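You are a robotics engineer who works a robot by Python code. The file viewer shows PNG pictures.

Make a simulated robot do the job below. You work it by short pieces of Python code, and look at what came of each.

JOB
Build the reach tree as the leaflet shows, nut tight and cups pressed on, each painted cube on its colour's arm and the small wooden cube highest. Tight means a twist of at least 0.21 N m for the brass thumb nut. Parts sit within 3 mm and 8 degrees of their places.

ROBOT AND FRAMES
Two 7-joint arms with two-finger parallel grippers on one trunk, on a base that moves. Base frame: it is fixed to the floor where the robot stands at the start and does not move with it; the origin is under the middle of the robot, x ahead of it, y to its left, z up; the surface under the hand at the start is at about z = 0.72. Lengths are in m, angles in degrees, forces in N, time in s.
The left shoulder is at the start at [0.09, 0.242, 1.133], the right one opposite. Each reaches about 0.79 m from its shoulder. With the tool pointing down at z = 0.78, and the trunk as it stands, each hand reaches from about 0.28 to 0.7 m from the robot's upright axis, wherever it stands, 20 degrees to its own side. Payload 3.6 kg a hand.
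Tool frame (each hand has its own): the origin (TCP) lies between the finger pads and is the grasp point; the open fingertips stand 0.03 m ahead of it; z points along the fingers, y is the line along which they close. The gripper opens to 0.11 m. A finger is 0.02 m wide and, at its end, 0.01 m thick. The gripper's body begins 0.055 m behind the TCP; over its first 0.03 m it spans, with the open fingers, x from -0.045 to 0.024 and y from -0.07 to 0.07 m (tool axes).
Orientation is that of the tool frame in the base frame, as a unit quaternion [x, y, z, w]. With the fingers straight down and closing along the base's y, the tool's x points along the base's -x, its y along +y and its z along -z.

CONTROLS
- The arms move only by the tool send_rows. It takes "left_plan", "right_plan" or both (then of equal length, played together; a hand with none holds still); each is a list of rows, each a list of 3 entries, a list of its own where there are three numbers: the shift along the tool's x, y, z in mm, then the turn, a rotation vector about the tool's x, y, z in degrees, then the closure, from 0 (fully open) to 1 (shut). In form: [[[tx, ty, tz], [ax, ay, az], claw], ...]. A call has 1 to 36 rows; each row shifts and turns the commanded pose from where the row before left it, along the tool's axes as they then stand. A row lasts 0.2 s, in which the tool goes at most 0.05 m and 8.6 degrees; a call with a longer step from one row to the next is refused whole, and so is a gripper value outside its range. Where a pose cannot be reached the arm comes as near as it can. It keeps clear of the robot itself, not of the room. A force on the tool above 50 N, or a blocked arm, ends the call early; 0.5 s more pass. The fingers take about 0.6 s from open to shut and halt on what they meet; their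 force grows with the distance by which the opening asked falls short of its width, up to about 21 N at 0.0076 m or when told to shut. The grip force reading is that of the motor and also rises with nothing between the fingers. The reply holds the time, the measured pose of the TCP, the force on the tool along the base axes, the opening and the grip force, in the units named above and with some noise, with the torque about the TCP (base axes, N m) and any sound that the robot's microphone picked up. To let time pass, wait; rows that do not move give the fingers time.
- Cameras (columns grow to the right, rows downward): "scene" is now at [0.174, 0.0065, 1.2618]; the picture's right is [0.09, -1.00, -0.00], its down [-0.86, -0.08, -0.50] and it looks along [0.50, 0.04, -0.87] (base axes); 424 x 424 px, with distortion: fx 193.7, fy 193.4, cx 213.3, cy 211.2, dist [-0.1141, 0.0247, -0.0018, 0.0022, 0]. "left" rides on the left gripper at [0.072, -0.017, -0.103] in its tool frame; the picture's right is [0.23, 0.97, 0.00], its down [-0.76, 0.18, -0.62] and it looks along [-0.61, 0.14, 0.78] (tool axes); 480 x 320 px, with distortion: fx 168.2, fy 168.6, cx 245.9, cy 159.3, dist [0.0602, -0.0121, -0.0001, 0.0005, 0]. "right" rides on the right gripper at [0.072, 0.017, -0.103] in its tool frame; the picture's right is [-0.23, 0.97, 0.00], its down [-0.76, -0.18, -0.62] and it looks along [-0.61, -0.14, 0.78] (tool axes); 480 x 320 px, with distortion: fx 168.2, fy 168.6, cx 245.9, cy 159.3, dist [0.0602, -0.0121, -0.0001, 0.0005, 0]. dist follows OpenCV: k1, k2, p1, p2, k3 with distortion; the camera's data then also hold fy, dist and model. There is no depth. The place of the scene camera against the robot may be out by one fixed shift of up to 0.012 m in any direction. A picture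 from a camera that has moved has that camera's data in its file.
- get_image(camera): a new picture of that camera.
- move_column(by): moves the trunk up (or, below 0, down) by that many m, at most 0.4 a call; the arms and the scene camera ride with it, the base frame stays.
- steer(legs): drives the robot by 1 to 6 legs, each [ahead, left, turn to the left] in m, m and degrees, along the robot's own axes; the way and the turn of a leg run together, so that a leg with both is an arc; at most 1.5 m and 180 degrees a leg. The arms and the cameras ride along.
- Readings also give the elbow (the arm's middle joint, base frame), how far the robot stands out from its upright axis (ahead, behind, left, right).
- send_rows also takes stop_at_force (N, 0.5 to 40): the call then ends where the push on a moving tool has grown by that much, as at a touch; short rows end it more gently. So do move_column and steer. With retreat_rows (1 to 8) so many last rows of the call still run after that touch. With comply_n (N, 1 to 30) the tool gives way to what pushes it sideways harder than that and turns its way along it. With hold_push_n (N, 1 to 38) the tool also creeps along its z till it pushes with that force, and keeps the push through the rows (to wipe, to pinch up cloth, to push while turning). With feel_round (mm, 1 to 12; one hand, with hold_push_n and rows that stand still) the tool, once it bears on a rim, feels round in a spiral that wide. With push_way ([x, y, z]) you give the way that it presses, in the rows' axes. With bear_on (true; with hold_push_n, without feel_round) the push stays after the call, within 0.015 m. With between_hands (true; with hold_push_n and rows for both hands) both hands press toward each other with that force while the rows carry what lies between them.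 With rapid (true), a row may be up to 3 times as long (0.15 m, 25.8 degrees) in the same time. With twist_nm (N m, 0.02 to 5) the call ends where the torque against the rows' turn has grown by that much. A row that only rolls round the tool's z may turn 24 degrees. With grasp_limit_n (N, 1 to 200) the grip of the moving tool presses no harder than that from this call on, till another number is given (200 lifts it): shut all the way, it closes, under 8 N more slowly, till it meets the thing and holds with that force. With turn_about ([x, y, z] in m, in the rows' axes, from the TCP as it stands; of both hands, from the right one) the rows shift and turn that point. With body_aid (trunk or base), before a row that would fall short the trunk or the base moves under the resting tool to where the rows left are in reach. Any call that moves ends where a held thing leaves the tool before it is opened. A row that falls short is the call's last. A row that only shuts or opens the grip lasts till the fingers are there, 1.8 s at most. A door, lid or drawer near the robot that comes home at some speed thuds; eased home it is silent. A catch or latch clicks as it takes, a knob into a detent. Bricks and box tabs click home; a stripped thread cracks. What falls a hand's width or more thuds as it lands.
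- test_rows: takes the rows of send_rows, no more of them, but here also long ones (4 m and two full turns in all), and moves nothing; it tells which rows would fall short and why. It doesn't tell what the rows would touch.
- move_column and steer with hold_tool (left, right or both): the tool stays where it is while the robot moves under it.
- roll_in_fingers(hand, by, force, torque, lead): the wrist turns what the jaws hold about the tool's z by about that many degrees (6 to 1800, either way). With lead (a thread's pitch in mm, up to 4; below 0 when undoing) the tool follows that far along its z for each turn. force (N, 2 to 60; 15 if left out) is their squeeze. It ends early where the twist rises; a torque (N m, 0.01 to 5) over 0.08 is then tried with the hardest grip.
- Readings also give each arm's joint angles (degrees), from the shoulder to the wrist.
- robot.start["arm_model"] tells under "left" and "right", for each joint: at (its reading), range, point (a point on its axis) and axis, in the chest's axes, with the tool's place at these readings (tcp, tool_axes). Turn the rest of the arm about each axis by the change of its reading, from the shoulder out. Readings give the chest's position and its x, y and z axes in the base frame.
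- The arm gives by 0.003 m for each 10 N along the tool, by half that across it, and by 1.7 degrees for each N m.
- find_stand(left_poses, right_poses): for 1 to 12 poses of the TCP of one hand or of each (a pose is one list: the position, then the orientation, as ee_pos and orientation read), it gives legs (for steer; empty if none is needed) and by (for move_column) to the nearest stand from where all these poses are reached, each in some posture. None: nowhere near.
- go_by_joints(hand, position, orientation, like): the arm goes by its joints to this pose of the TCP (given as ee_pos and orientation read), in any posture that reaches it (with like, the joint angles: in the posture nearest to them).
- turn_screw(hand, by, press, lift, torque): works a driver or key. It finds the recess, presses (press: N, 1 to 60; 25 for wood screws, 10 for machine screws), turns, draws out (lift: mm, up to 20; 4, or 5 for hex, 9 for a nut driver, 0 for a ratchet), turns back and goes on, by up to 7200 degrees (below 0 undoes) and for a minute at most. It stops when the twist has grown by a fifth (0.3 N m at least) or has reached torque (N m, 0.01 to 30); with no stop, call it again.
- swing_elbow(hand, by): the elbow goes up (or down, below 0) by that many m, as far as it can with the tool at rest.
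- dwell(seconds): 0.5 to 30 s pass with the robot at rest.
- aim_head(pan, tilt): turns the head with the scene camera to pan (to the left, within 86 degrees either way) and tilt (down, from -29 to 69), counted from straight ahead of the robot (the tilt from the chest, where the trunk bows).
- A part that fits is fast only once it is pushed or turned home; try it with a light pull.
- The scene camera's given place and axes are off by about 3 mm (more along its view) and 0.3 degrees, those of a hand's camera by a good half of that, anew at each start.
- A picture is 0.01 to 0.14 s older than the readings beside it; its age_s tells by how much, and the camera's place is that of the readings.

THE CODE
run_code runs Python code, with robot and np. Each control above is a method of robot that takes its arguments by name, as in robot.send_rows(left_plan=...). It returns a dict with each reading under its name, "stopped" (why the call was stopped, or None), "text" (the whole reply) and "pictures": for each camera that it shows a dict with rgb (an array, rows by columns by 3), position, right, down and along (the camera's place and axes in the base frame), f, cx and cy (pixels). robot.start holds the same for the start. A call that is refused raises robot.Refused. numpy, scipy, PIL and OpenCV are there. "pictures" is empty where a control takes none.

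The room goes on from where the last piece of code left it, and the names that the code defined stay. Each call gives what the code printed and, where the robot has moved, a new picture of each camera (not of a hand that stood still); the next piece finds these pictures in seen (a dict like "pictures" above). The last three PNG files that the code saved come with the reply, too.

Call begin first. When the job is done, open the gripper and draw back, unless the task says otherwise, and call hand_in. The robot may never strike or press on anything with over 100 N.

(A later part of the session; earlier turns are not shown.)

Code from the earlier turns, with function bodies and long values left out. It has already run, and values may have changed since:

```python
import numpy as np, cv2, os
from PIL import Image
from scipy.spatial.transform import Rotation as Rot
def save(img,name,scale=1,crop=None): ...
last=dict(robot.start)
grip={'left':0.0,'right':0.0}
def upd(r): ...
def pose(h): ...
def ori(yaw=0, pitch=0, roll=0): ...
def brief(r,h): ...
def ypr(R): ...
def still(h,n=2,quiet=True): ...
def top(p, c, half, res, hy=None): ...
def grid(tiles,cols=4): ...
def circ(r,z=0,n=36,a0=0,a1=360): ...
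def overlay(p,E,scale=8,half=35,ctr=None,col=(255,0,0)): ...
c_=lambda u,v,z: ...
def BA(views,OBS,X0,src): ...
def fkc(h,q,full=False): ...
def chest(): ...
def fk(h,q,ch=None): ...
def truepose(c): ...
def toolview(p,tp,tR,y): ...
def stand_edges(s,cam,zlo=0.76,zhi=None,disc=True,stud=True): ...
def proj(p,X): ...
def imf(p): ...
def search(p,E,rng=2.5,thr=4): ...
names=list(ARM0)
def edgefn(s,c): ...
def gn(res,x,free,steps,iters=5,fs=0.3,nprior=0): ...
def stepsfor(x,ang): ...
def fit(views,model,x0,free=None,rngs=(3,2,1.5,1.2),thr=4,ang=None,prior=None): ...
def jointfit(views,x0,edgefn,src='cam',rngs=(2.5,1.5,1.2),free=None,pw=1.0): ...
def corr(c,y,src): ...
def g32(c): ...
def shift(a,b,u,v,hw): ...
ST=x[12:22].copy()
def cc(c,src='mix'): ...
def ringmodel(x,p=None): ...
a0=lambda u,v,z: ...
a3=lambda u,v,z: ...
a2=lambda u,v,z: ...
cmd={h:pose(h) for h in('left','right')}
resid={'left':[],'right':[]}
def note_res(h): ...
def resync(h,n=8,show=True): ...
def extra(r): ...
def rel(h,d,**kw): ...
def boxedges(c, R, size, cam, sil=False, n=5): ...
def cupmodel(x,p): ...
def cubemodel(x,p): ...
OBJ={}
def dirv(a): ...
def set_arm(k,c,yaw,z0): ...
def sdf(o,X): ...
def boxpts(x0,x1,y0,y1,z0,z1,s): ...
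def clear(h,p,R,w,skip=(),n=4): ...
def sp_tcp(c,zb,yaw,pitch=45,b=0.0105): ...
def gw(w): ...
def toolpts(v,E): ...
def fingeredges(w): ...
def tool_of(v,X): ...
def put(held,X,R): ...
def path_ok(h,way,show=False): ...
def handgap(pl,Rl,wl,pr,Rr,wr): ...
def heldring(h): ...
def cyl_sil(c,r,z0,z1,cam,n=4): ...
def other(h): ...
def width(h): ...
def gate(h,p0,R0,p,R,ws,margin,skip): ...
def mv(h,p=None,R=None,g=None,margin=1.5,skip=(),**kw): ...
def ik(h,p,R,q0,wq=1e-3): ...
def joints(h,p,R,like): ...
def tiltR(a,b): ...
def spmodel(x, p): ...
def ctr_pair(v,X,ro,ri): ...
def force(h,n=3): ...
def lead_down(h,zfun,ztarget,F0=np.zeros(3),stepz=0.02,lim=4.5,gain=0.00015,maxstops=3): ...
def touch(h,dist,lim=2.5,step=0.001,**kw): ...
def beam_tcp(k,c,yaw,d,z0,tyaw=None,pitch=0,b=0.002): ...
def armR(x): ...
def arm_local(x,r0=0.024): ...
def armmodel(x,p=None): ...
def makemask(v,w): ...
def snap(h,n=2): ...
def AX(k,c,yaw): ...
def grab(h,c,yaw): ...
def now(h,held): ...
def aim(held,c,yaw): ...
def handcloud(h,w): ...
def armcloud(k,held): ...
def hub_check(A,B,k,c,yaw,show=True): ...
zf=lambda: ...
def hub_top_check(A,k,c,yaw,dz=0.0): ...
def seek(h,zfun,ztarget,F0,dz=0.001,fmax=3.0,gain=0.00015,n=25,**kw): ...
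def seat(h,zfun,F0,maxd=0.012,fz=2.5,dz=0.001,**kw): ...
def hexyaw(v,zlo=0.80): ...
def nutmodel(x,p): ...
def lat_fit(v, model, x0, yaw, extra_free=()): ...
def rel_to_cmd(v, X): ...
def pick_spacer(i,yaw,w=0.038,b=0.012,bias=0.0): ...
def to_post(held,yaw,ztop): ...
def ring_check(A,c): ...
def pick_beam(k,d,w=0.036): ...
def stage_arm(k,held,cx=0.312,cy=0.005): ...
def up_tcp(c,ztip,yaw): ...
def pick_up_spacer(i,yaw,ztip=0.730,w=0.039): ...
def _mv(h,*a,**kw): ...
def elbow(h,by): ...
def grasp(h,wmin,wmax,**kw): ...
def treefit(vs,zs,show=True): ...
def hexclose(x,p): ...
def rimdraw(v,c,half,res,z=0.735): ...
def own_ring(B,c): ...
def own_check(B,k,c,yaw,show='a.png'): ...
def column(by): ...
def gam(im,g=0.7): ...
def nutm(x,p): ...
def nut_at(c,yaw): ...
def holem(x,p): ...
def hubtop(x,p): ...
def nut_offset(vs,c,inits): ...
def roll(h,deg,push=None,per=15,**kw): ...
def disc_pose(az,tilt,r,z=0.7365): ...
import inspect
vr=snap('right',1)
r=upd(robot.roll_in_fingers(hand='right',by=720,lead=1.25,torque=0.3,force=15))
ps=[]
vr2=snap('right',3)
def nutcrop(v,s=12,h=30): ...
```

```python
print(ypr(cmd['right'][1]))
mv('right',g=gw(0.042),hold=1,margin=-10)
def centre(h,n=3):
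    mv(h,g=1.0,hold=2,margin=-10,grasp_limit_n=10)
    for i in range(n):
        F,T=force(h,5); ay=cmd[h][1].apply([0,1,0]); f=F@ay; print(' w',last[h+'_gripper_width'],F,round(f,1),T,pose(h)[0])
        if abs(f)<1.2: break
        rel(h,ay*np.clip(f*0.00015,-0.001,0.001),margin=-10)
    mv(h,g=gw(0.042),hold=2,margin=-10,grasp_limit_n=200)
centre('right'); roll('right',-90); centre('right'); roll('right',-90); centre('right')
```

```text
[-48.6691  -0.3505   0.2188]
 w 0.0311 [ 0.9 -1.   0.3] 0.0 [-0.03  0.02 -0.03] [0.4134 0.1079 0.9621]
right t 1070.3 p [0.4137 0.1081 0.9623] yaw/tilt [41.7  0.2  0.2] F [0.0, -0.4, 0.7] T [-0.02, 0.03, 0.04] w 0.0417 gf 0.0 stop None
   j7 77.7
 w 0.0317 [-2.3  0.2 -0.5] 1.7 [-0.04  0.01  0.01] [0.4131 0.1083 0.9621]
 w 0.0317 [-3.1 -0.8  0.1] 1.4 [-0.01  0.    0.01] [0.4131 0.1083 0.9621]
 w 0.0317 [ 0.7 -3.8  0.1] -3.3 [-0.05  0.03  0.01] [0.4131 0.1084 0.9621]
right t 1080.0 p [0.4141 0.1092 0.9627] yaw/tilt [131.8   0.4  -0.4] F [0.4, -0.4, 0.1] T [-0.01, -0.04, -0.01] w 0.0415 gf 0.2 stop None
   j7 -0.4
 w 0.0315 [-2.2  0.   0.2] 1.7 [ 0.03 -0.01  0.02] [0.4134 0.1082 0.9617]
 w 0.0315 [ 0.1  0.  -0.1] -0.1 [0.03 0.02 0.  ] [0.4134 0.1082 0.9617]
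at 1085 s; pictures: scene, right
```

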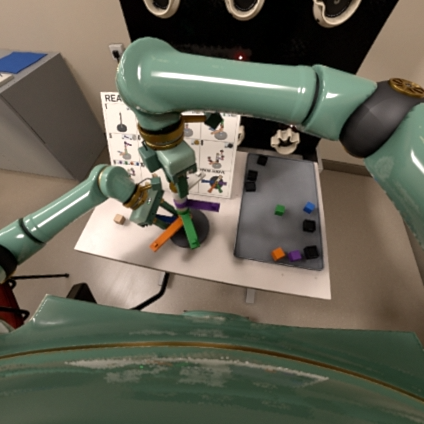

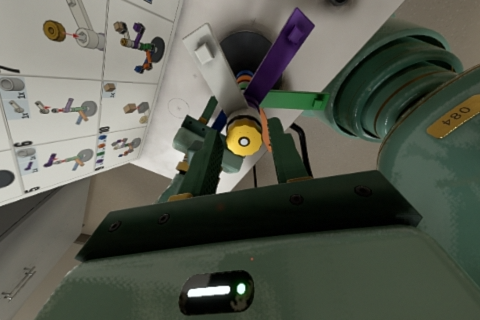

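```python
rel('right',[0,0,0.0015],margin=-10)
r=upd(robot.roll_in_fingers(hand='right',by=540,lead=1.25,torque=0.3,force=15))
extra(r); brief(r,'right'); brief(r,'left'); print(last['right_joint angles'])
cmd['right']=pose('right'); resid['right']=[]; grip['right']=gw(last['right_gripper_width'])
vr3=snap('right',3)
Image.fromarray(np.hstack([nutcrop(vr2),nutcrop(vr3)])).save('a.png')
```

```text
>> fingers rolled: 245.0 | strokes: 4 | stopped: the twist at the wrist rose to the torque asked for
right t 1109.7 p [0.4115 0.1073 0.9616] yaw/tilt [54.8 -0.   0. ] F [0.0, -1.1, 0.1] T [0.0, 0.02, -0.01] w 0.0483 gf 0.1 stop the twist at the wrist rose to the torque asked for
left t 1109.7 p [0.4184 0.1632 0.7675] yaw/tilt [ 84.9 -38.5   0.1] F [-0.5, 0.5, 13.9] T [-0.13, 0.11, 0.0] w 0.0437 gf 0.1 stop the twist at the wrist rose to the torque asked for
[114.0, -6.5, -99.2, 87.1, 132.2, -96.0, 65.7]
at 1111 s; pictures: scene, right, a.png
```

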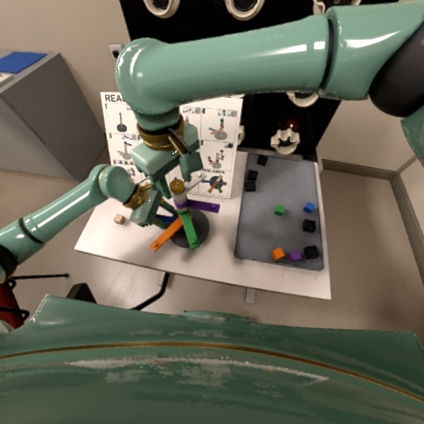

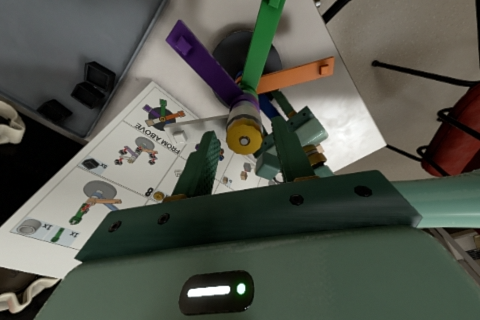

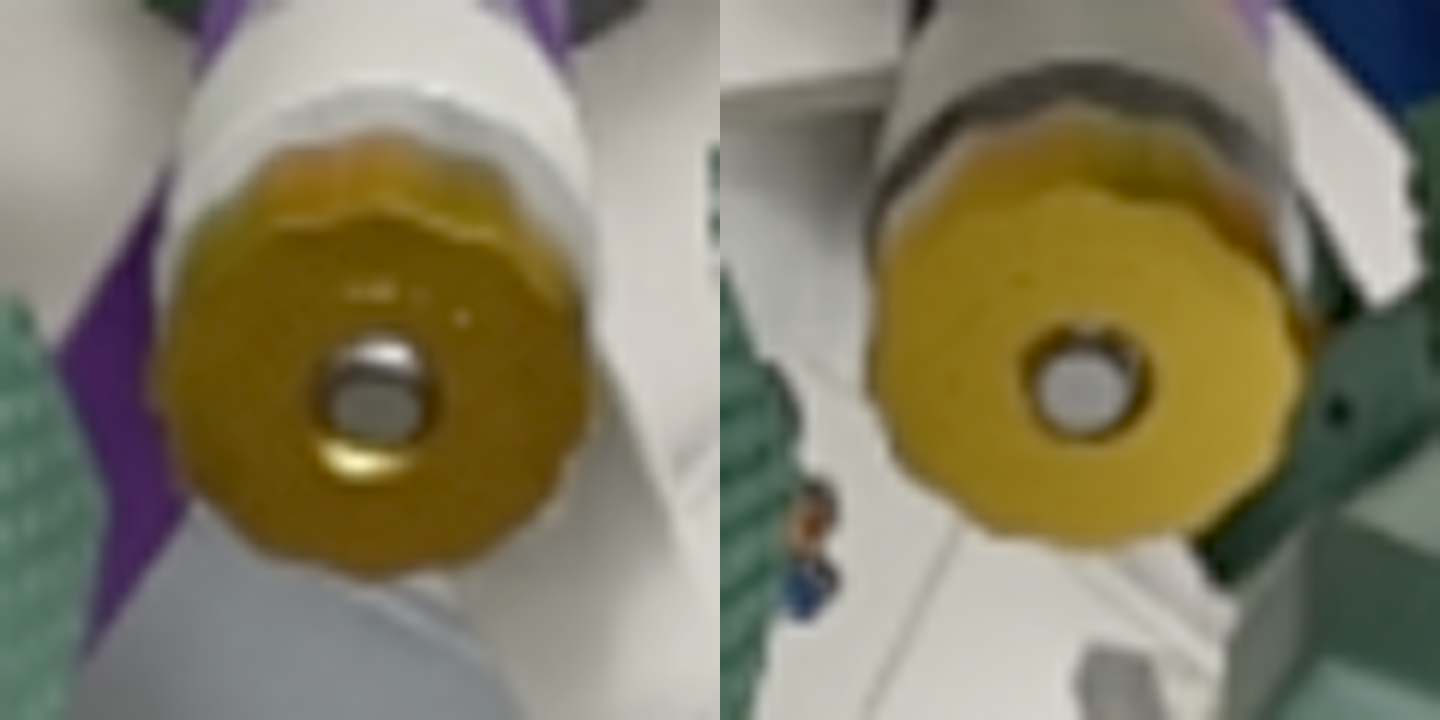

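```python
def tz(h,n=4):
    a=[]
    for i in range(n):
        F,T=force(h,2); a.append(np.r_[F,T])
    return np.mean(a,0)
print(np.round(tz('right'),3))
mv('right',g=1.0,hold=2,quiet=False,margin=-10,grasp_limit_n=200)
a=tz('right'); print(np.round(a,3))
for i in range(10):
    p_,R_=cmd['right']; mv('right',p_,R_*Rot.from_rotvec([0,0,np.radians(0.6)]),margin=-10)
    a=tz('right',3); print(round(0.6*(i+1),1),np.round(a,2),round(ypr(pose('right')[1])[0],1),last['right_gripper_width'],last['left_ft_torque'])
    if abs(a[5])>0.27: break
```

```text
[-0.55   0.075 -0.5    0.005  0.002  0.015]
right t 1113.6 p [0.4116 0.1072 0.9615] yaw/tilt [54.8  0.2  0. ] F [0.7, 0.2, 1.1] T [-0.03, -0.03, -0.01] w 0.0313 gf 20.3 stop None
   err [ 0.1 -0.1 -0.1] [ 0.2 -0.   0. ]
[ 1.25  -0.15   0.475 -0.02  -0.028 -0.008]
0.6 [ 1.1   0.33  0.63 -0.01  0.01  0.07] 54.4 0.0313 [-0.1, 0.13, -0.01]
1.2 [0.93 0.5  0.67 0.01 0.01 0.08] 54.0 0.0313 [-0.1, 0.1, -0.02]
1.8 [ 0.5   0.1   0.13 -0.01  0.01  0.08] 53.6 0.0313 [-0.16, 0.1, -0.01]
2.4 [ 0.67  0.7  -0.    0.01  0.02  0.18] 53.1 0.0313 [-0.14, 0.06, -0.04]
3.0 [ 0.33  0.27 -0.07  0.01  0.01  0.15] 52.3 0.0312 [-0.14, 0.09, -0.03]
3.6 [ 0.87 -0.33 -0.5  -0.01  0.01  0.14] 51.7 0.0312 [-0.1, 0.09, -0.01]
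4.2 [-2.93 -0.27 -0.13 -0.02  0.    0.13] 51.2 0.0311 [-0.15, 0.12, -0.07]
4.8 [1.   0.67 0.4  0.02 0.   0.13] 50.4 0.0311 [-0.15, 0.13, -0.02]
5.4 [0.67 0.07 0.03 0.03 0.01 0.14] 50.0 0.0311 [-0.13, 0.16, -0.04]
6.0 [ 0.5  -0.43  0.7   0.01  0.    0.12] 49.2 0.031 [-0.14, 0.1, -0.05]
at 1135 s; pictures: scene, right
```

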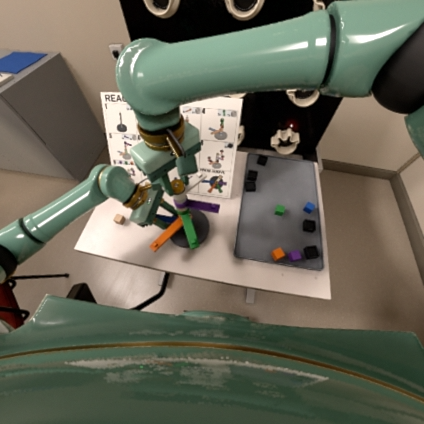

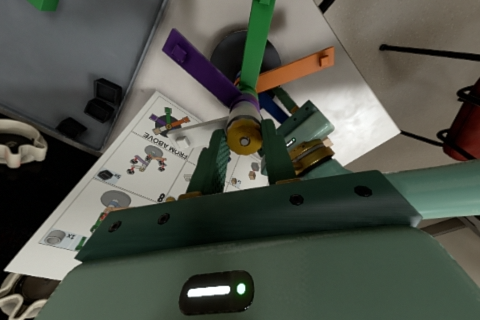

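```python
vr4=snap('right',3)
def lobes(v,z=0.9428):
    im=top(v,np.r_[ST[:2],z],0.024,0.00007); return gam(im)
print(tz('right',3))
Image.fromarray(np.hstack([lobes(vr3),lobes(vr4)])).save('a.png')
Image.fromarray(np.hstack([nutcrop(vr3),nutcrop(vr4)])).save('b.png')
```

```text
[ 0.6667 -0.9     1.      0.0033 -0.0167  0.08  ]
at 1137 s; pictures: scene, a.png, b.png
```

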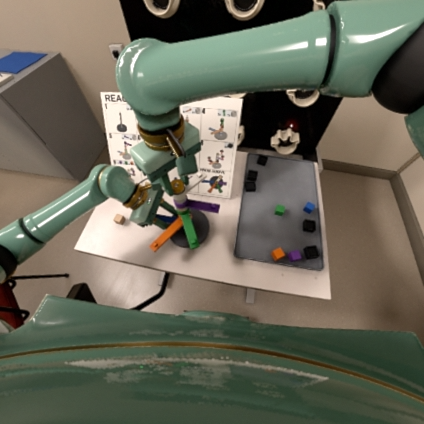

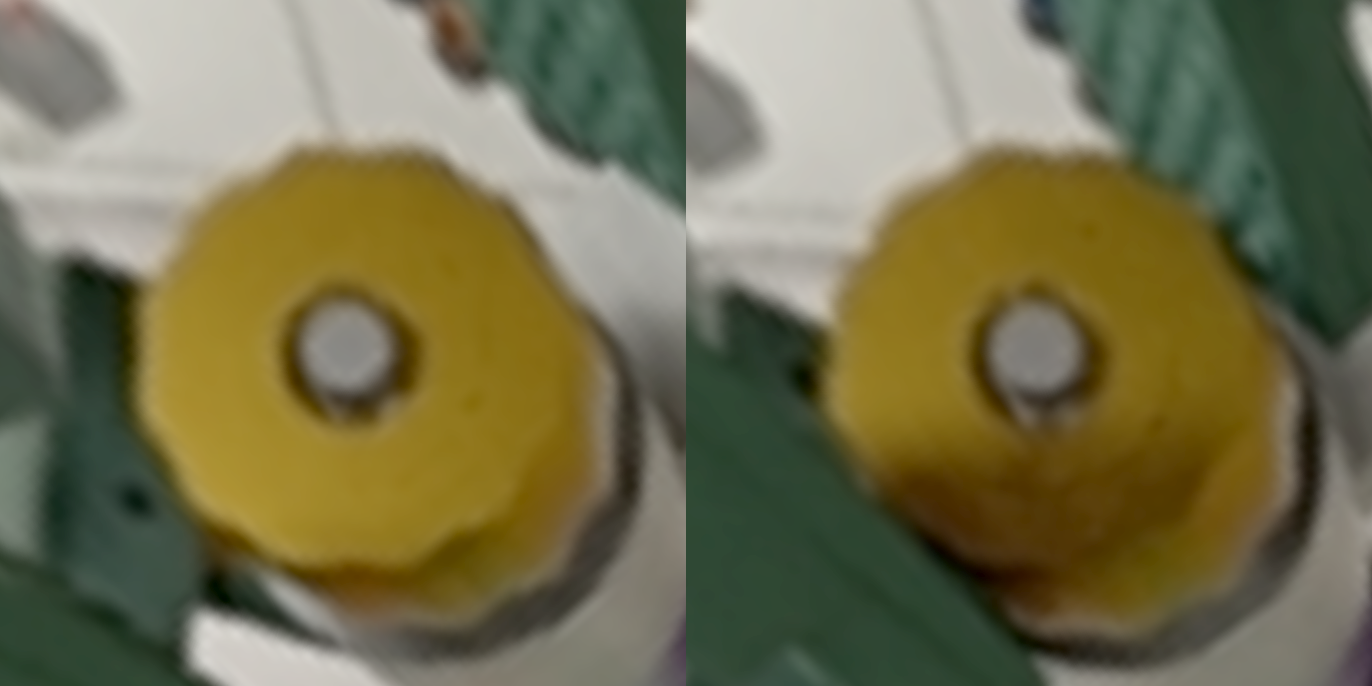

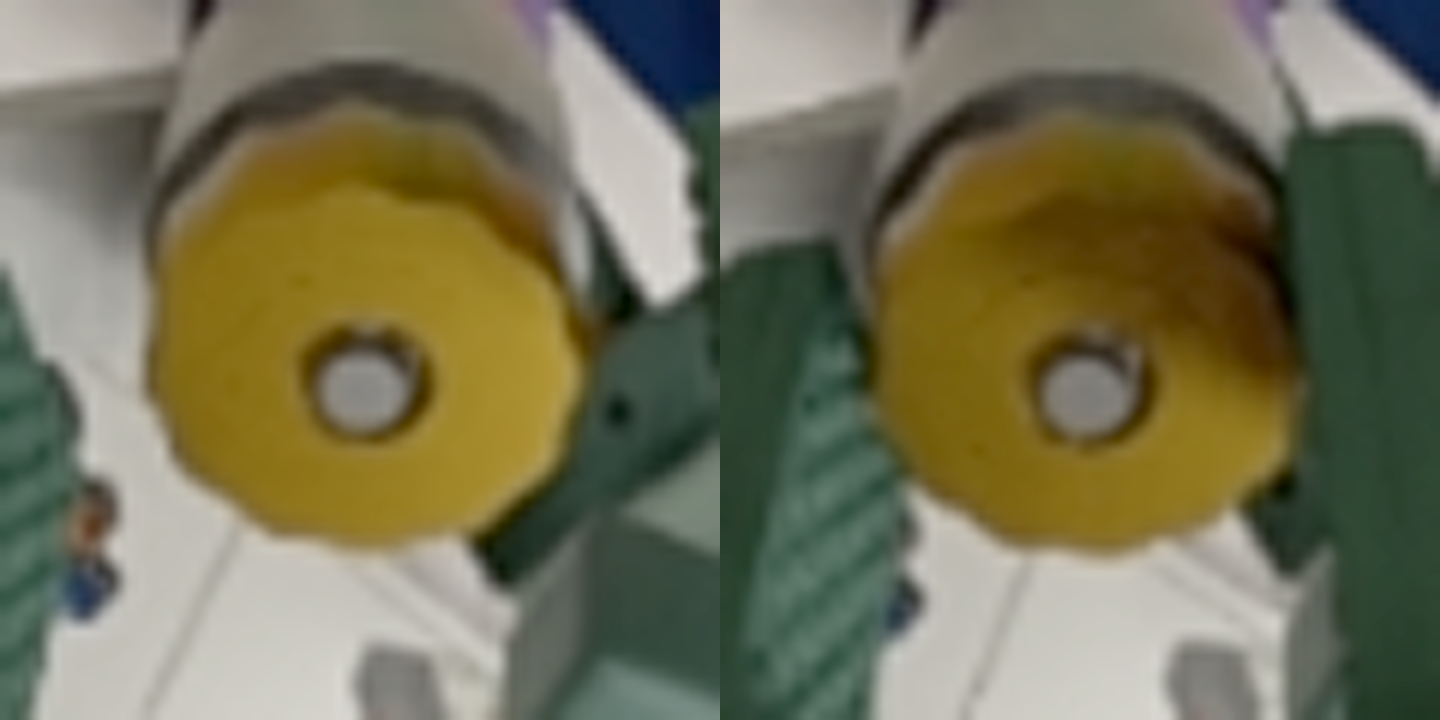

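```python
mv('right',g=gw(0.042),hold=2,margin=-10); print(tz('right',2))
mv('right',g=1.0,hold=2,margin=-10); print(tz('right',2),last['right_gripper_width'])
y0=ypr(pose('right')[1])[0]
r=upd(robot.send_rows(right_plan=[[[0,0,0],[0,0,1.5],1.0]]*20,twist_nm=0.3)); brief(r,'right'); extra(r); print('turned',y0-ypr(pose('right')[1])[0], last['left_ft_torque'],last['left_wrist_force'])
cmd['right']=pose('right'); resid['right']=[]
vr5=snap('right',3)
Image.fromarray(np.hstack([lobes(vr4),lobes(vr5)])).save('a.png')
```

```text
[-0.3   -0.55   0.3    0.015  0.015 -0.01 ]
[0.05  0.45  0.2   0.03  0.035 0.01 ] 0.0309
right t 1142.7 p [0.4119 0.1076 0.9615] yaw/tilt [42.6  0.1  0.2] F [-1.2, 0.5, 0.0] T [-0.04, 0.0, -0.07] w 0.0305 gf 21.0 stop stopped in row 6 (right hand): the torque grew by the amount asked; the commanded pose is now the measured one
   >> stopped in row 6 (right hand): the torque grew by the amount asked; the commanded pose is now the measured one
turned 6.469683828638878 [0.01, -0.03, -0.01] [0.4, 0.1, 0.9]
at 1144 s; pictures: scene, right, a.png
```

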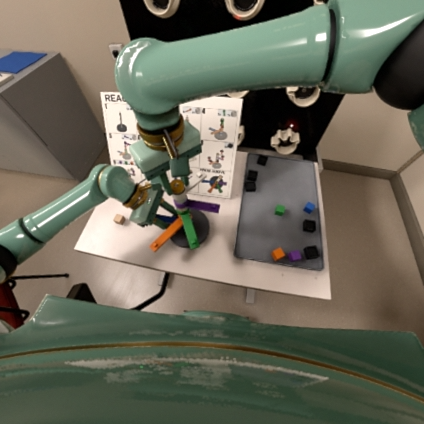

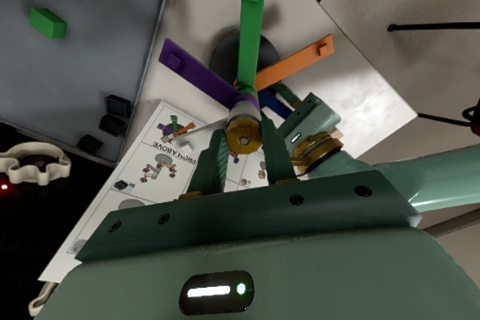

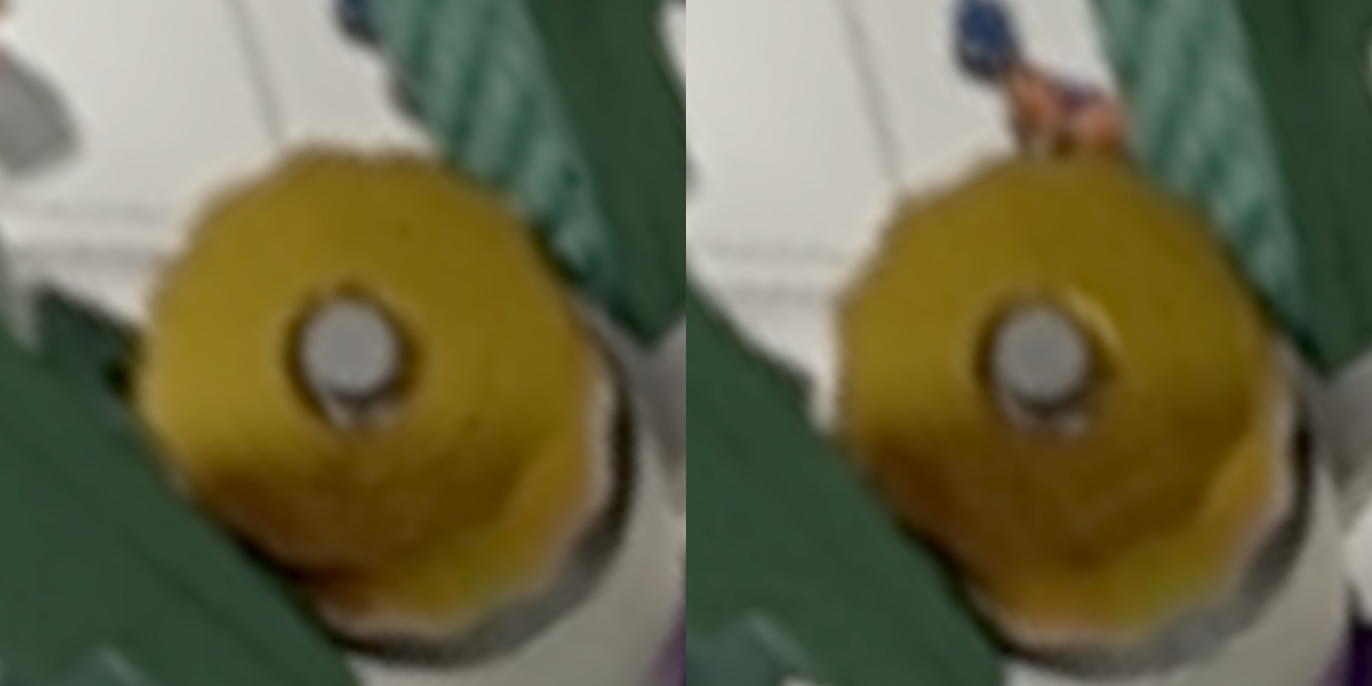

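```python
mv('right',g=gw(0.042),hold=2,margin=-10)
cmd['left']=pose('left'); resid['left']=[]
for i in range(10):
    F,T=force('left',3); print(np.round(cmd['left'][0],4),F,T)
    if F[2]>12: break
    rel('left',[0,0,-0.001],margin=-10,skip=('disc',))
va=snap('right',3)
mv('right',g=1.0,hold=2,margin=-10); print(tz('right',2),last['right_gripper_width'])
y0=ypr(pose('right')[1])[0]
for i in range(4):
    r=upd(robot.send_rows(right_plan=[[[0,0,0],[0,0,1.2],1.0]]*1)); print(round(y0-ypr(pose('right')[1])[0],1),last['right_ft_torque'],last['right_gripper_width'],r['t'])
    if abs(last['right_ft_torque'][2])>0.3: break
cmd['right']=pose('right'); resid['right']=[]
mv('right',g=gw(0.042),hold=2,margin=-10)
vb=snap('right',3)
Image.fromarray(np.hstack([lobes(va),lobes(vb)])).save('a.png')
```

```text
[0.4199 0.1637 0.7669] [ 0.6 -0.9  0.9] [-0.05  0.01  0.01]
[0.4199 0.1637 0.7659] [ 1.2 -0.2  4.2] [-0.04  0.03 -0.01]
[0.4199 0.1637 0.7649] [-1.8  2.8  7.8] [-0.02  0.01 -0.01]
[0.4199 0.1637 0.7639] [-1.2 -0.1  9.1] [-0.15  0.04  0.01]
[0.4199 0.1637 0.7629] [ 0.3 -1.1 11.9] [-0.1   0.1  -0.01]
left t 1150.3 p [0.4198 0.1639 0.7668] yaw/tilt [ 84.8 -38.9  -0. ] F [1.6, 0.6, 15.0] T [-0.17, 0.19, 0.03] w 0.0435 gf 0.2 stop None
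   err [-0.1  0.2  4.9] [-0.4  0.1 -0. ]
[0.4199 0.1637 0.7619] [-0.6  0.1 14.6] [-0.14  0.12 -0.01]
[ 0.8    0.3    0.6   -0.005  0.02   0.025] 0.0302
0.5 [-0.02, 0.03, 0.25] 0.0302 1154.3
1.3 [-0.06, 0.0, 0.37] 0.0308 1154.7
right t 1155.7 p [0.4134 0.1087 0.9619] yaw/tilt [40.3  0.3  0.4] F [0.6, -0.2, -1.0] T [0.01, 0.01, 0.02] w 0.0417 gf 0.0 stop None
   err [ 0.5  0.8 -0.2] [ 0.4  0.  -1.1]
at 1157 s; pictures: scene, right, a.png
```

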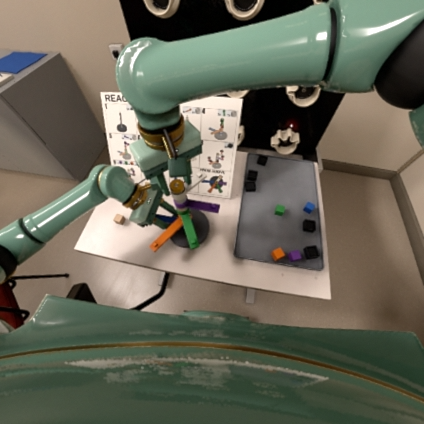

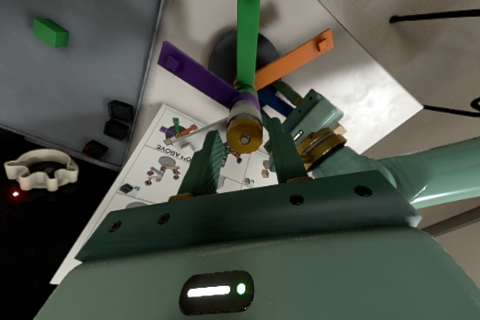

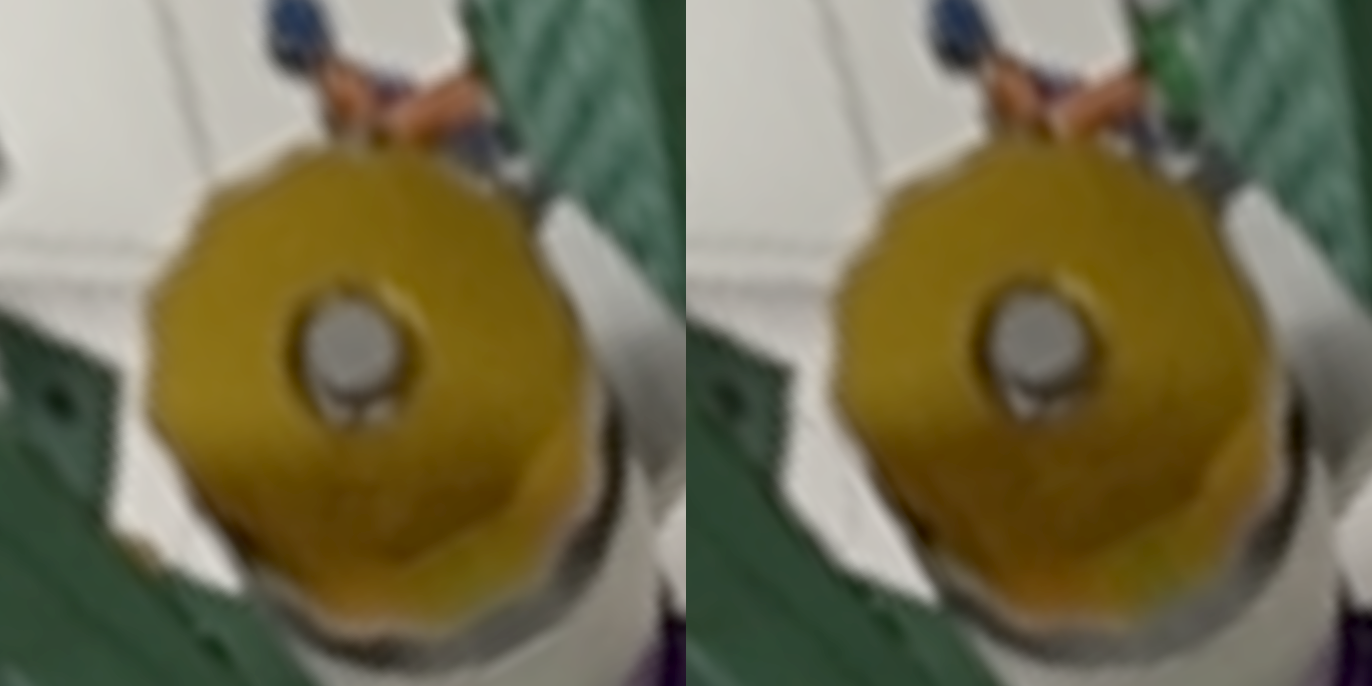

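```python
OBJ['nut']=[('c',ST[:2].copy(),0.0165,0.927,0.944)]
rel('right',[0,0,0.035],margin=-10,step=0.02); mv('right',g=0.0,hold=2)
v1=snap('right',2)
print(names)
ZS=[0.7745,0.813,0.851,0.8895,0.9278]
save(gam(v1['rgb']),'r.png',2); print(last['right_joint angles'])
```

```text
right t 1157.4 p [0.4129 0.1095 0.9966] yaw/tilt [40.3  0.3  0.4] F [-0.2, -0.5, 0.4] T [-0.01, 0.0, -0.01] w 0.0417 gf 0.1 stop None
   err [ 0.   1.6 -0.5] [ 0.4  0.  -1.1]
right t 1158.6 p [0.4127 0.1094 0.9963] yaw/tilt [40.3  0.4  0.4] F [-0.5, 0.2, 0.5] T [0.0, -0.01, 0.01] w 0.1099 gf 0.0 stop None
   err [-0.2  1.5 -0.8] [ 0.4 -0.1 -1.1]
['blue', 'orange', 'green', 'purple', 'white']
[120.1, -6.6, -99.5, 86.1, 138.6, -95.6, 77.8]
at 1159 s; pictures: scene, right, r.png
```

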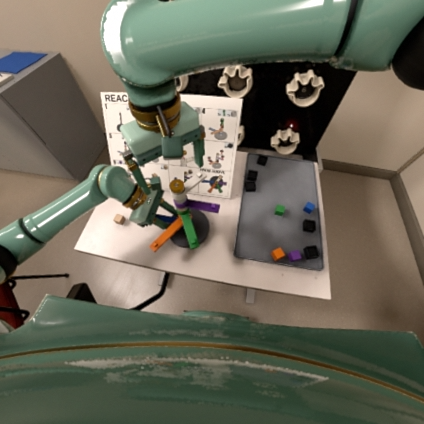

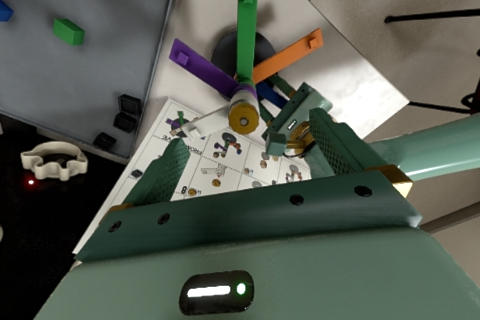

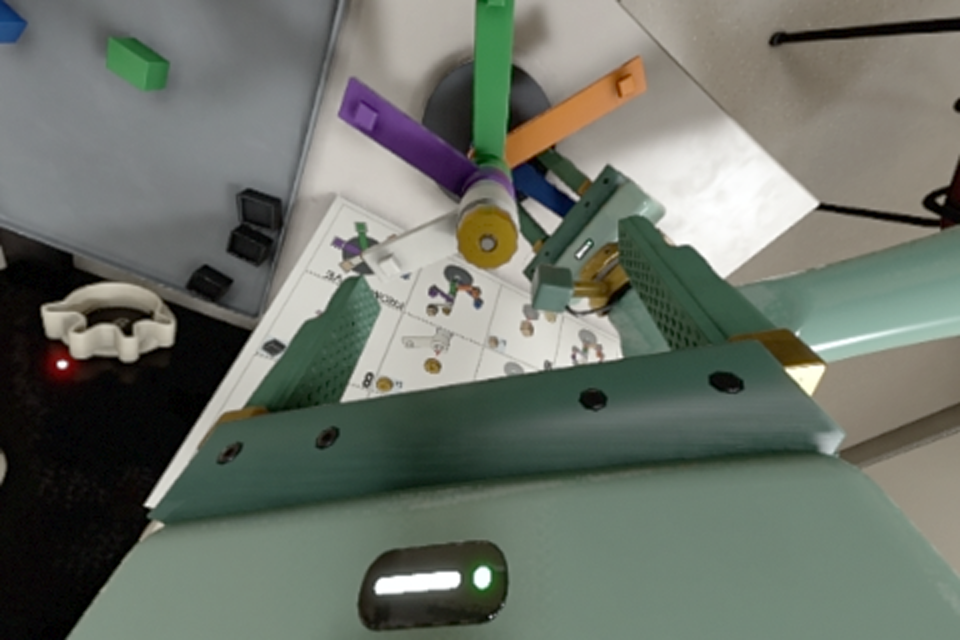

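```python
rel('left',[0,0,0.015],margin=-10,skip=('disc',),step=0.005); print(force('left',3))
resync('right')
VS=[v1]
for y in (100,160,220):
    mv('right',np.r_[ST[:2]+dirv(y)[:2]*0.01,1.01],ori(y,0)); VS.append(snap('right',2)); print(last['right_joint angles'])
Image.fromarray(grid([gam(v['rgb']) for v in VS],2)).resize((1440,960)).save('a.png')
```

```text
(array([ 0.2, -0.2,  0.6]), array([-0.01, -0.01,  0.  ]))
resync right 3 [ 0.1  1.3 -0.5] [ 0.38 -0.02 -1.13]
[111.5, -7.7, -88.0, 83.6, 136.6, -111.9, 28.3]
[101.4, -7.8, -77.6, 86.6, 135.5, -128.4, -19.9]
[96.6, -7.0, -72.7, 88.9, 137.0, -137.7, -73.4]
at 1170 s; pictures: scene, right, left, a.png
```

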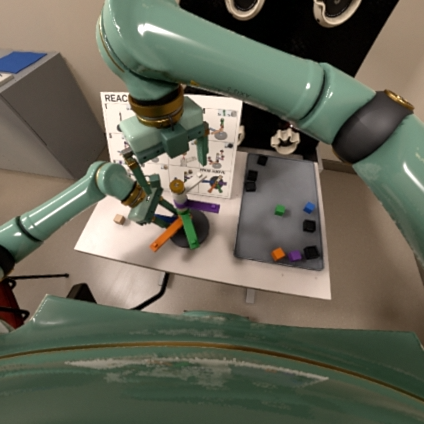

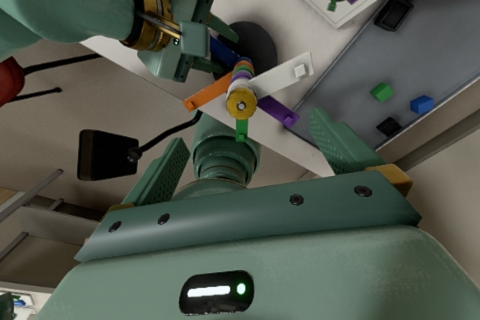

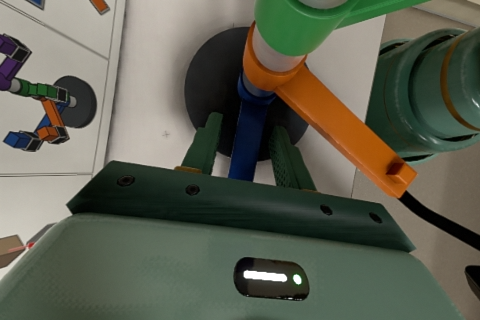

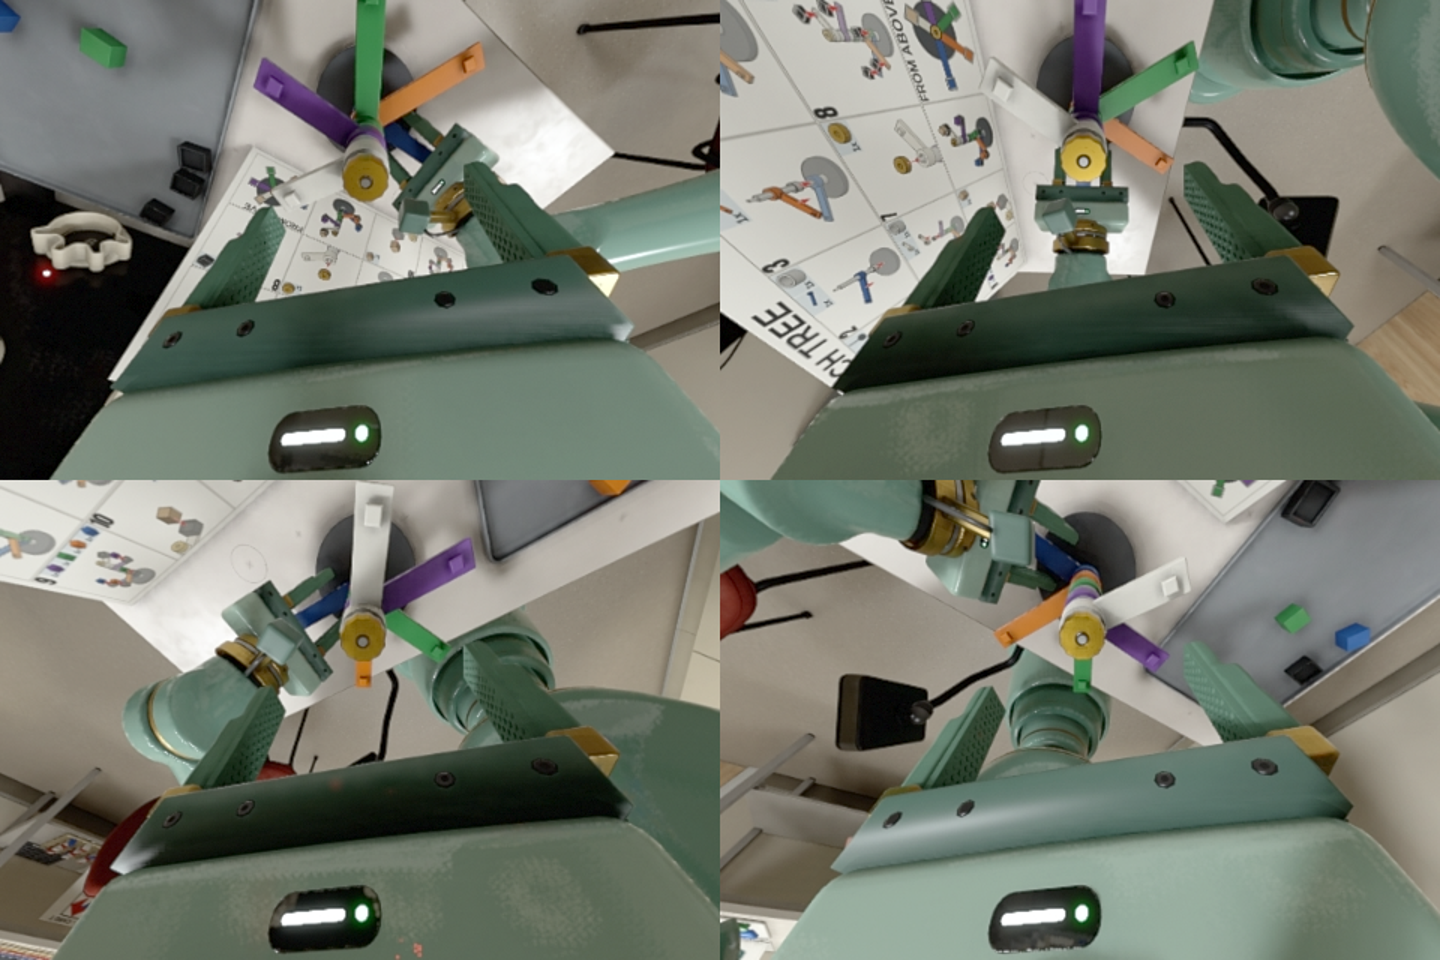

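```python
out,E=treefit(VS,ZS)
Image.fromarray(grid([gam(overlay(v,E,3,(110,80),ctr=np.r_[ST[:2],0.88])) for v in VS],2)).save('a.png')
for k,x in out.items(): print(k, x[3], x[:3]+armR(x)@np.array([x[6],0,-x[9]]))
```

```text
blue [0.4129 0.1088 0.7745] yaw-nom -0.27 sag 1.01 0.32 0.55
orange [0.4129 0.1088 0.813 ] yaw-nom 0.82 sag 0.92 0.31 0.92
green [0.4129 0.1088 0.851 ] yaw-nom 0.31 sag 1.19 0.29 0.82
purple [0.4129 0.1088 0.8895] yaw-nom -0.2 sag 1.17 0.32 0.84
white [0.413  0.109  0.9257] yaw-nom -2.76 sag 0.02 0.23 0.77
blue 83.83223640598825 [0.4263 0.233  0.7665]
orange 144.9167131657987 [0.323  0.172  0.8054]
green 204.40933740890267 [0.3265 0.0696 0.8432]
purple 263.8951088605246 [0.4044 0.0294 0.8821]
white 321.3387714443697 [0.4638 0.0684 0.9199]
at 1170 s; pictures: a.png
```

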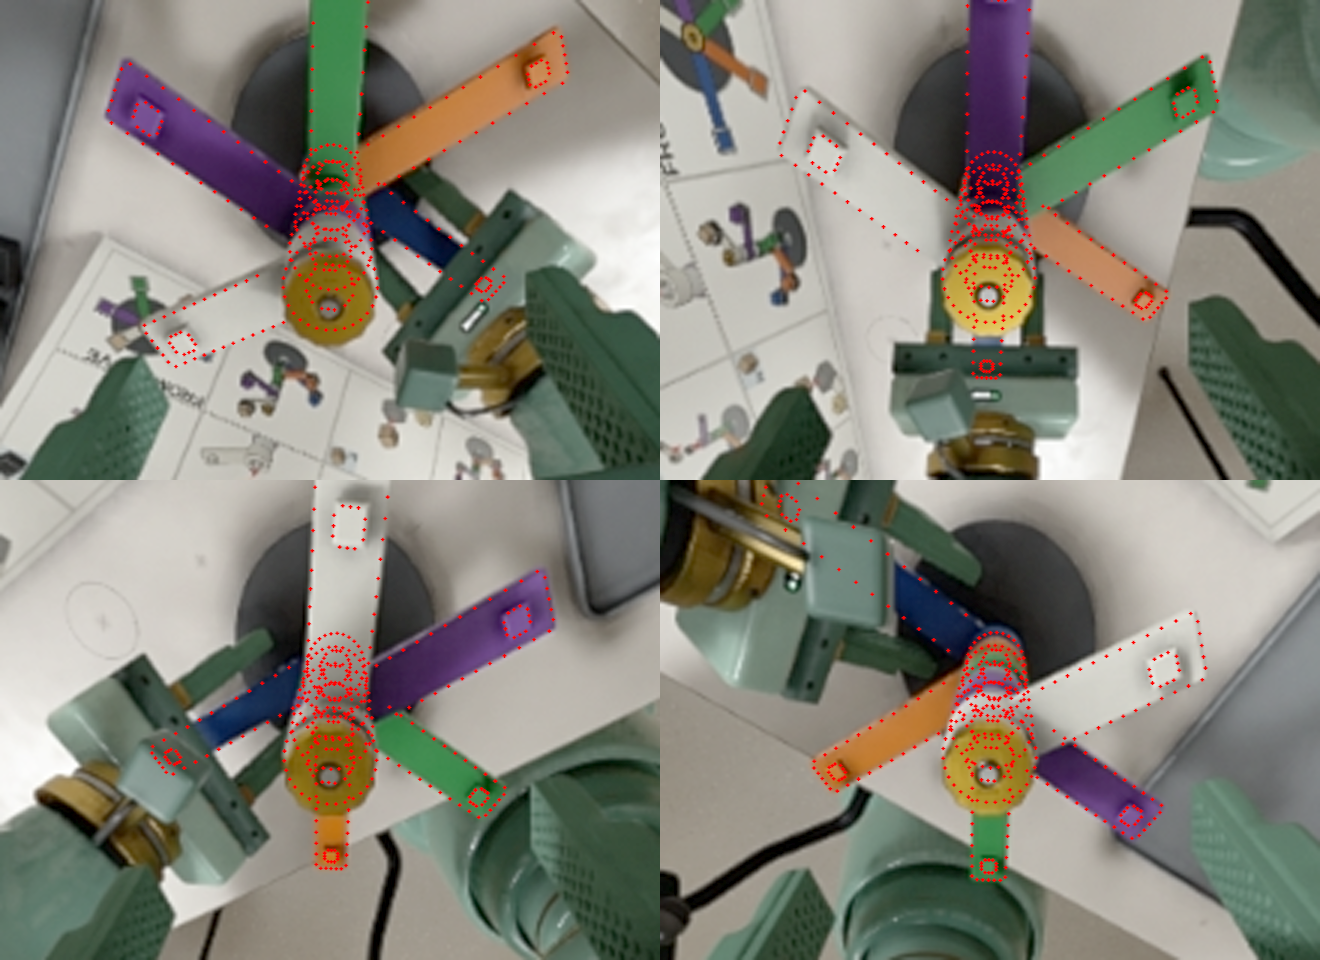

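```python
def press_disc(h,f=13,maxn=14):
    touch(h,0.025,lim=3,step=0.002,skip=('disc',))
    for i in range(maxn):
        F,T=force(h,3)
        if F[2]>f: break
        rel(h,[0,0,-min(0.002,max(0.0007,(f+1-F[2])*0.0003))],margin=-10,skip=('disc',),quiet=True)
    print('press',h,F,T,pose(h)[0])
for k,x in out.items(): set_arm(k,x[:2],x[3],x[2]-0.0205)
c=ST[:2]+dirv(321.3)[:2]*0.066
p_,R_=up_tcp(c,0.906,321.3-180)
print(clear('right',p_,R_,0.034,(),4))
mv('right',p_+[0,0,0.05],R_,g=gw(0.034)); v=snap('right',2)
press_disc('left')
Image.fromarray(gam(overlay(v,E,4,(110,80),ctr=np.r_[c,0.91]))).save('a.png')
```

```text
[(5.8, 'fing', 'white'), (35.0, 'fing', 'purple'), (41.1, 'fing', 'nut'), (43.2, 'fing', 'sp1')]
left t 1174.3 p [0.4208 0.1622 0.7668] yaw/tilt [ 84.8 -38.5  -0.1] F [-1.4, -0.5, 2.7] T [-0.05, -0.01, 0.0] w 0.044 gf 0.1 stop stopped in row 7 (left hand): the force on the tool changed by as much as was asked; the commanded pose now lies on the row's line, as far along as the tool got
   err [ 0.9 -1.5  0. ] [0. 0. 0.]
touch True [-1.2 -0.2  2.2] [-0.04  0.01  0.03]
left t 1177.1 p [0.4207 0.1623 0.7667] yaw/tilt [ 84.9 -38.7  -0.1] F [1.1, -0.5, 9.9] T [-0.13, 0.13, 0.01] w 0.0435 gf 0.1 stop None
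   err [ 0.8 -1.4  3.9] [-0.2  0.   0.1]
left t 1178.2 p [0.4207 0.1624 0.7667] yaw/tilt [ 84.9 -38.8  -0.1] F [0.1, 0.6, 11.0] T [-0.11, 0.12, 0.02] w 0.0435 gf 0.0 stop None
   err [ 0.8 -1.3  5.1] [-0.3  0.   0.1]
left t 1179.2 p [0.4207 0.1624 0.7667] yaw/tilt [ 84.9 -38.8  -0.1] F [-0.1, -0.1, 11.5] T [-0.13, 0.1, 0.01] w 0.0435 gf 0.0 stop None
   err [ 0.8 -1.3  5.8] [-0.3  0.   0.1]
left t 1180.3 p [0.4207 0.1624 0.7667] yaw/tilt [ 85.  -38.9  -0. ] F [0.2, 0.2, 14.5] T [-0.15, 0.2, 0.01] w 0.0435 gf 0.0 stop None
   err [ 0.8 -1.3  6.6] [-0.4  0.1  0.2]
press left [ 0.6 -0.6 13.9] [-0.16  0.12 -0.02] [0.4207 0.1625 0.7667]
at 1181 s; pictures: scene, right, left, a.png
```

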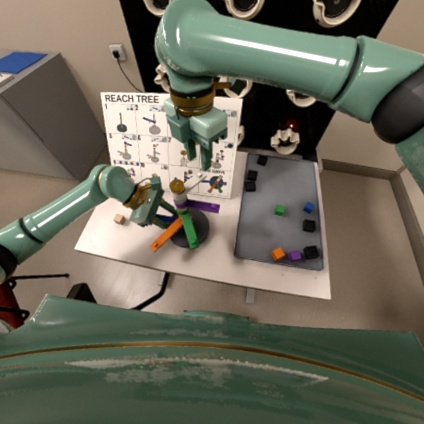

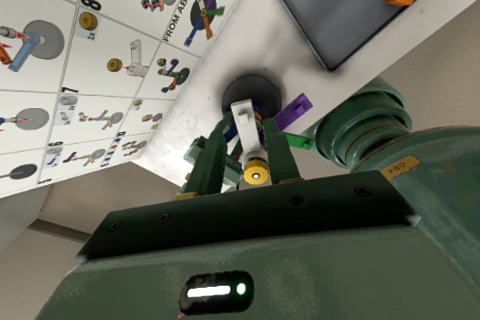

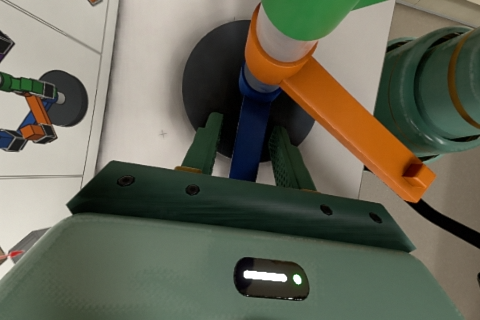

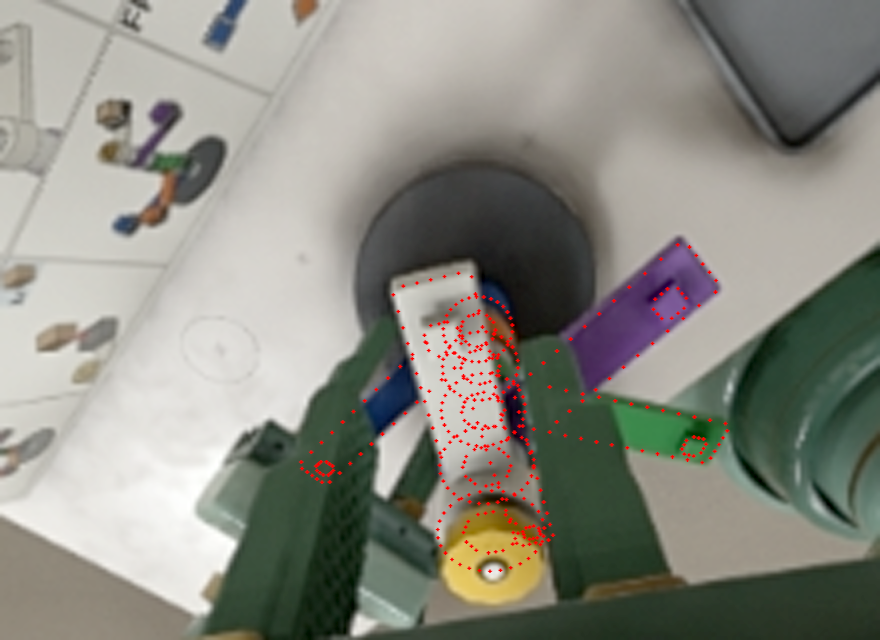

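```python
mv('right',p_,R_,step=0.01,stop_at_force=4)
def heads(v,ks=('white','purple','green')):
    o=[]
    for k in ks:
        x,e,g=fit([v],lambda x,p:armmodel(x)[48:],out[k],[3],ang=[3,4,5]); o.append(round(x[3],2))
    return o
v0=snap('right',2); print(heads(v0))
tg=dirv(321.3+90)
rel('right',tg*0.0045,margin=-10)
for i in range(12):
    rel('right',tg*0.0006,margin=-10,quiet=True); F,T=force('right',3); v=snap('right',1); print(round(4.5+0.6*(i+1),1),round(F@tg,1),F,heads(v))
    if F@tg<-5 or heads(v)[0]>324.3: break
Image.fromarray(np.hstack([gam(overlay(u,E,4,(80,80),ctr=np.r_[c,0.91])) for u in (v0,v)])).save('a.png')
```

```text
[np.float64(320.91), np.float64(263.6), np.float64(203.94)]
5.1 -0.7 [-0.1 -0.8 -0.5] [np.float64(321.44), np.float64(263.14), np.float64(203.13)]
5.7 -0.0 [-0.2  0.1 -0.1] [np.float64(321.19), np.float64(263.52), np.float64(203.52)]
6.3 -0.1 [ 0.7 -0.7 -0.1] [np.float64(321.4), np.float64(263.59), np.float64(203.49)]
6.9 -0.1 [ 0.1 -0.2  0.2] [np.float64(321.65), np.float64(262.92), np.float64(203.05)]
7.5 0.6 [ 1.2 -0.2 -0.1] [np.float64(322.09), np.float64(263.39), np.float64(203.04)]
8.1 -1.1 [-0.7 -0.9  0. ] [np.float64(322.35), np.float64(263.47), np.float64(203.04)]
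8.7 -1.0 [-0.7 -0.7  1. ] [np.float64(323.19), np.float64(263.71), np.float64(202.81)]
9.3 -1.2 [-0.4 -1.2  0.6] [np.float64(323.55), np.float64(263.93), np.float64(202.72)]
9.9 -1.0 [-0.4 -0.9 -1.4] [np.float64(323.49), np.float64(264.57), np.float64(203.54)]
10.5 -0.6 [ 0.  -0.8  0.1] [np.float64(323.56), np.float64(265.52), np.float64(203.93)]
11.1 -0.4 [-0.2 -0.4  0.1] [np.float64(321.04), np.float64(266.07), np.float64(204.17)]
11.7 -0.2 [-0.1 -0.2 -0.4] [np.float64(322.93), np.float64(265.98), np.float64(204.03)]
at 1202 s; pictures: scene, right, a.png
```

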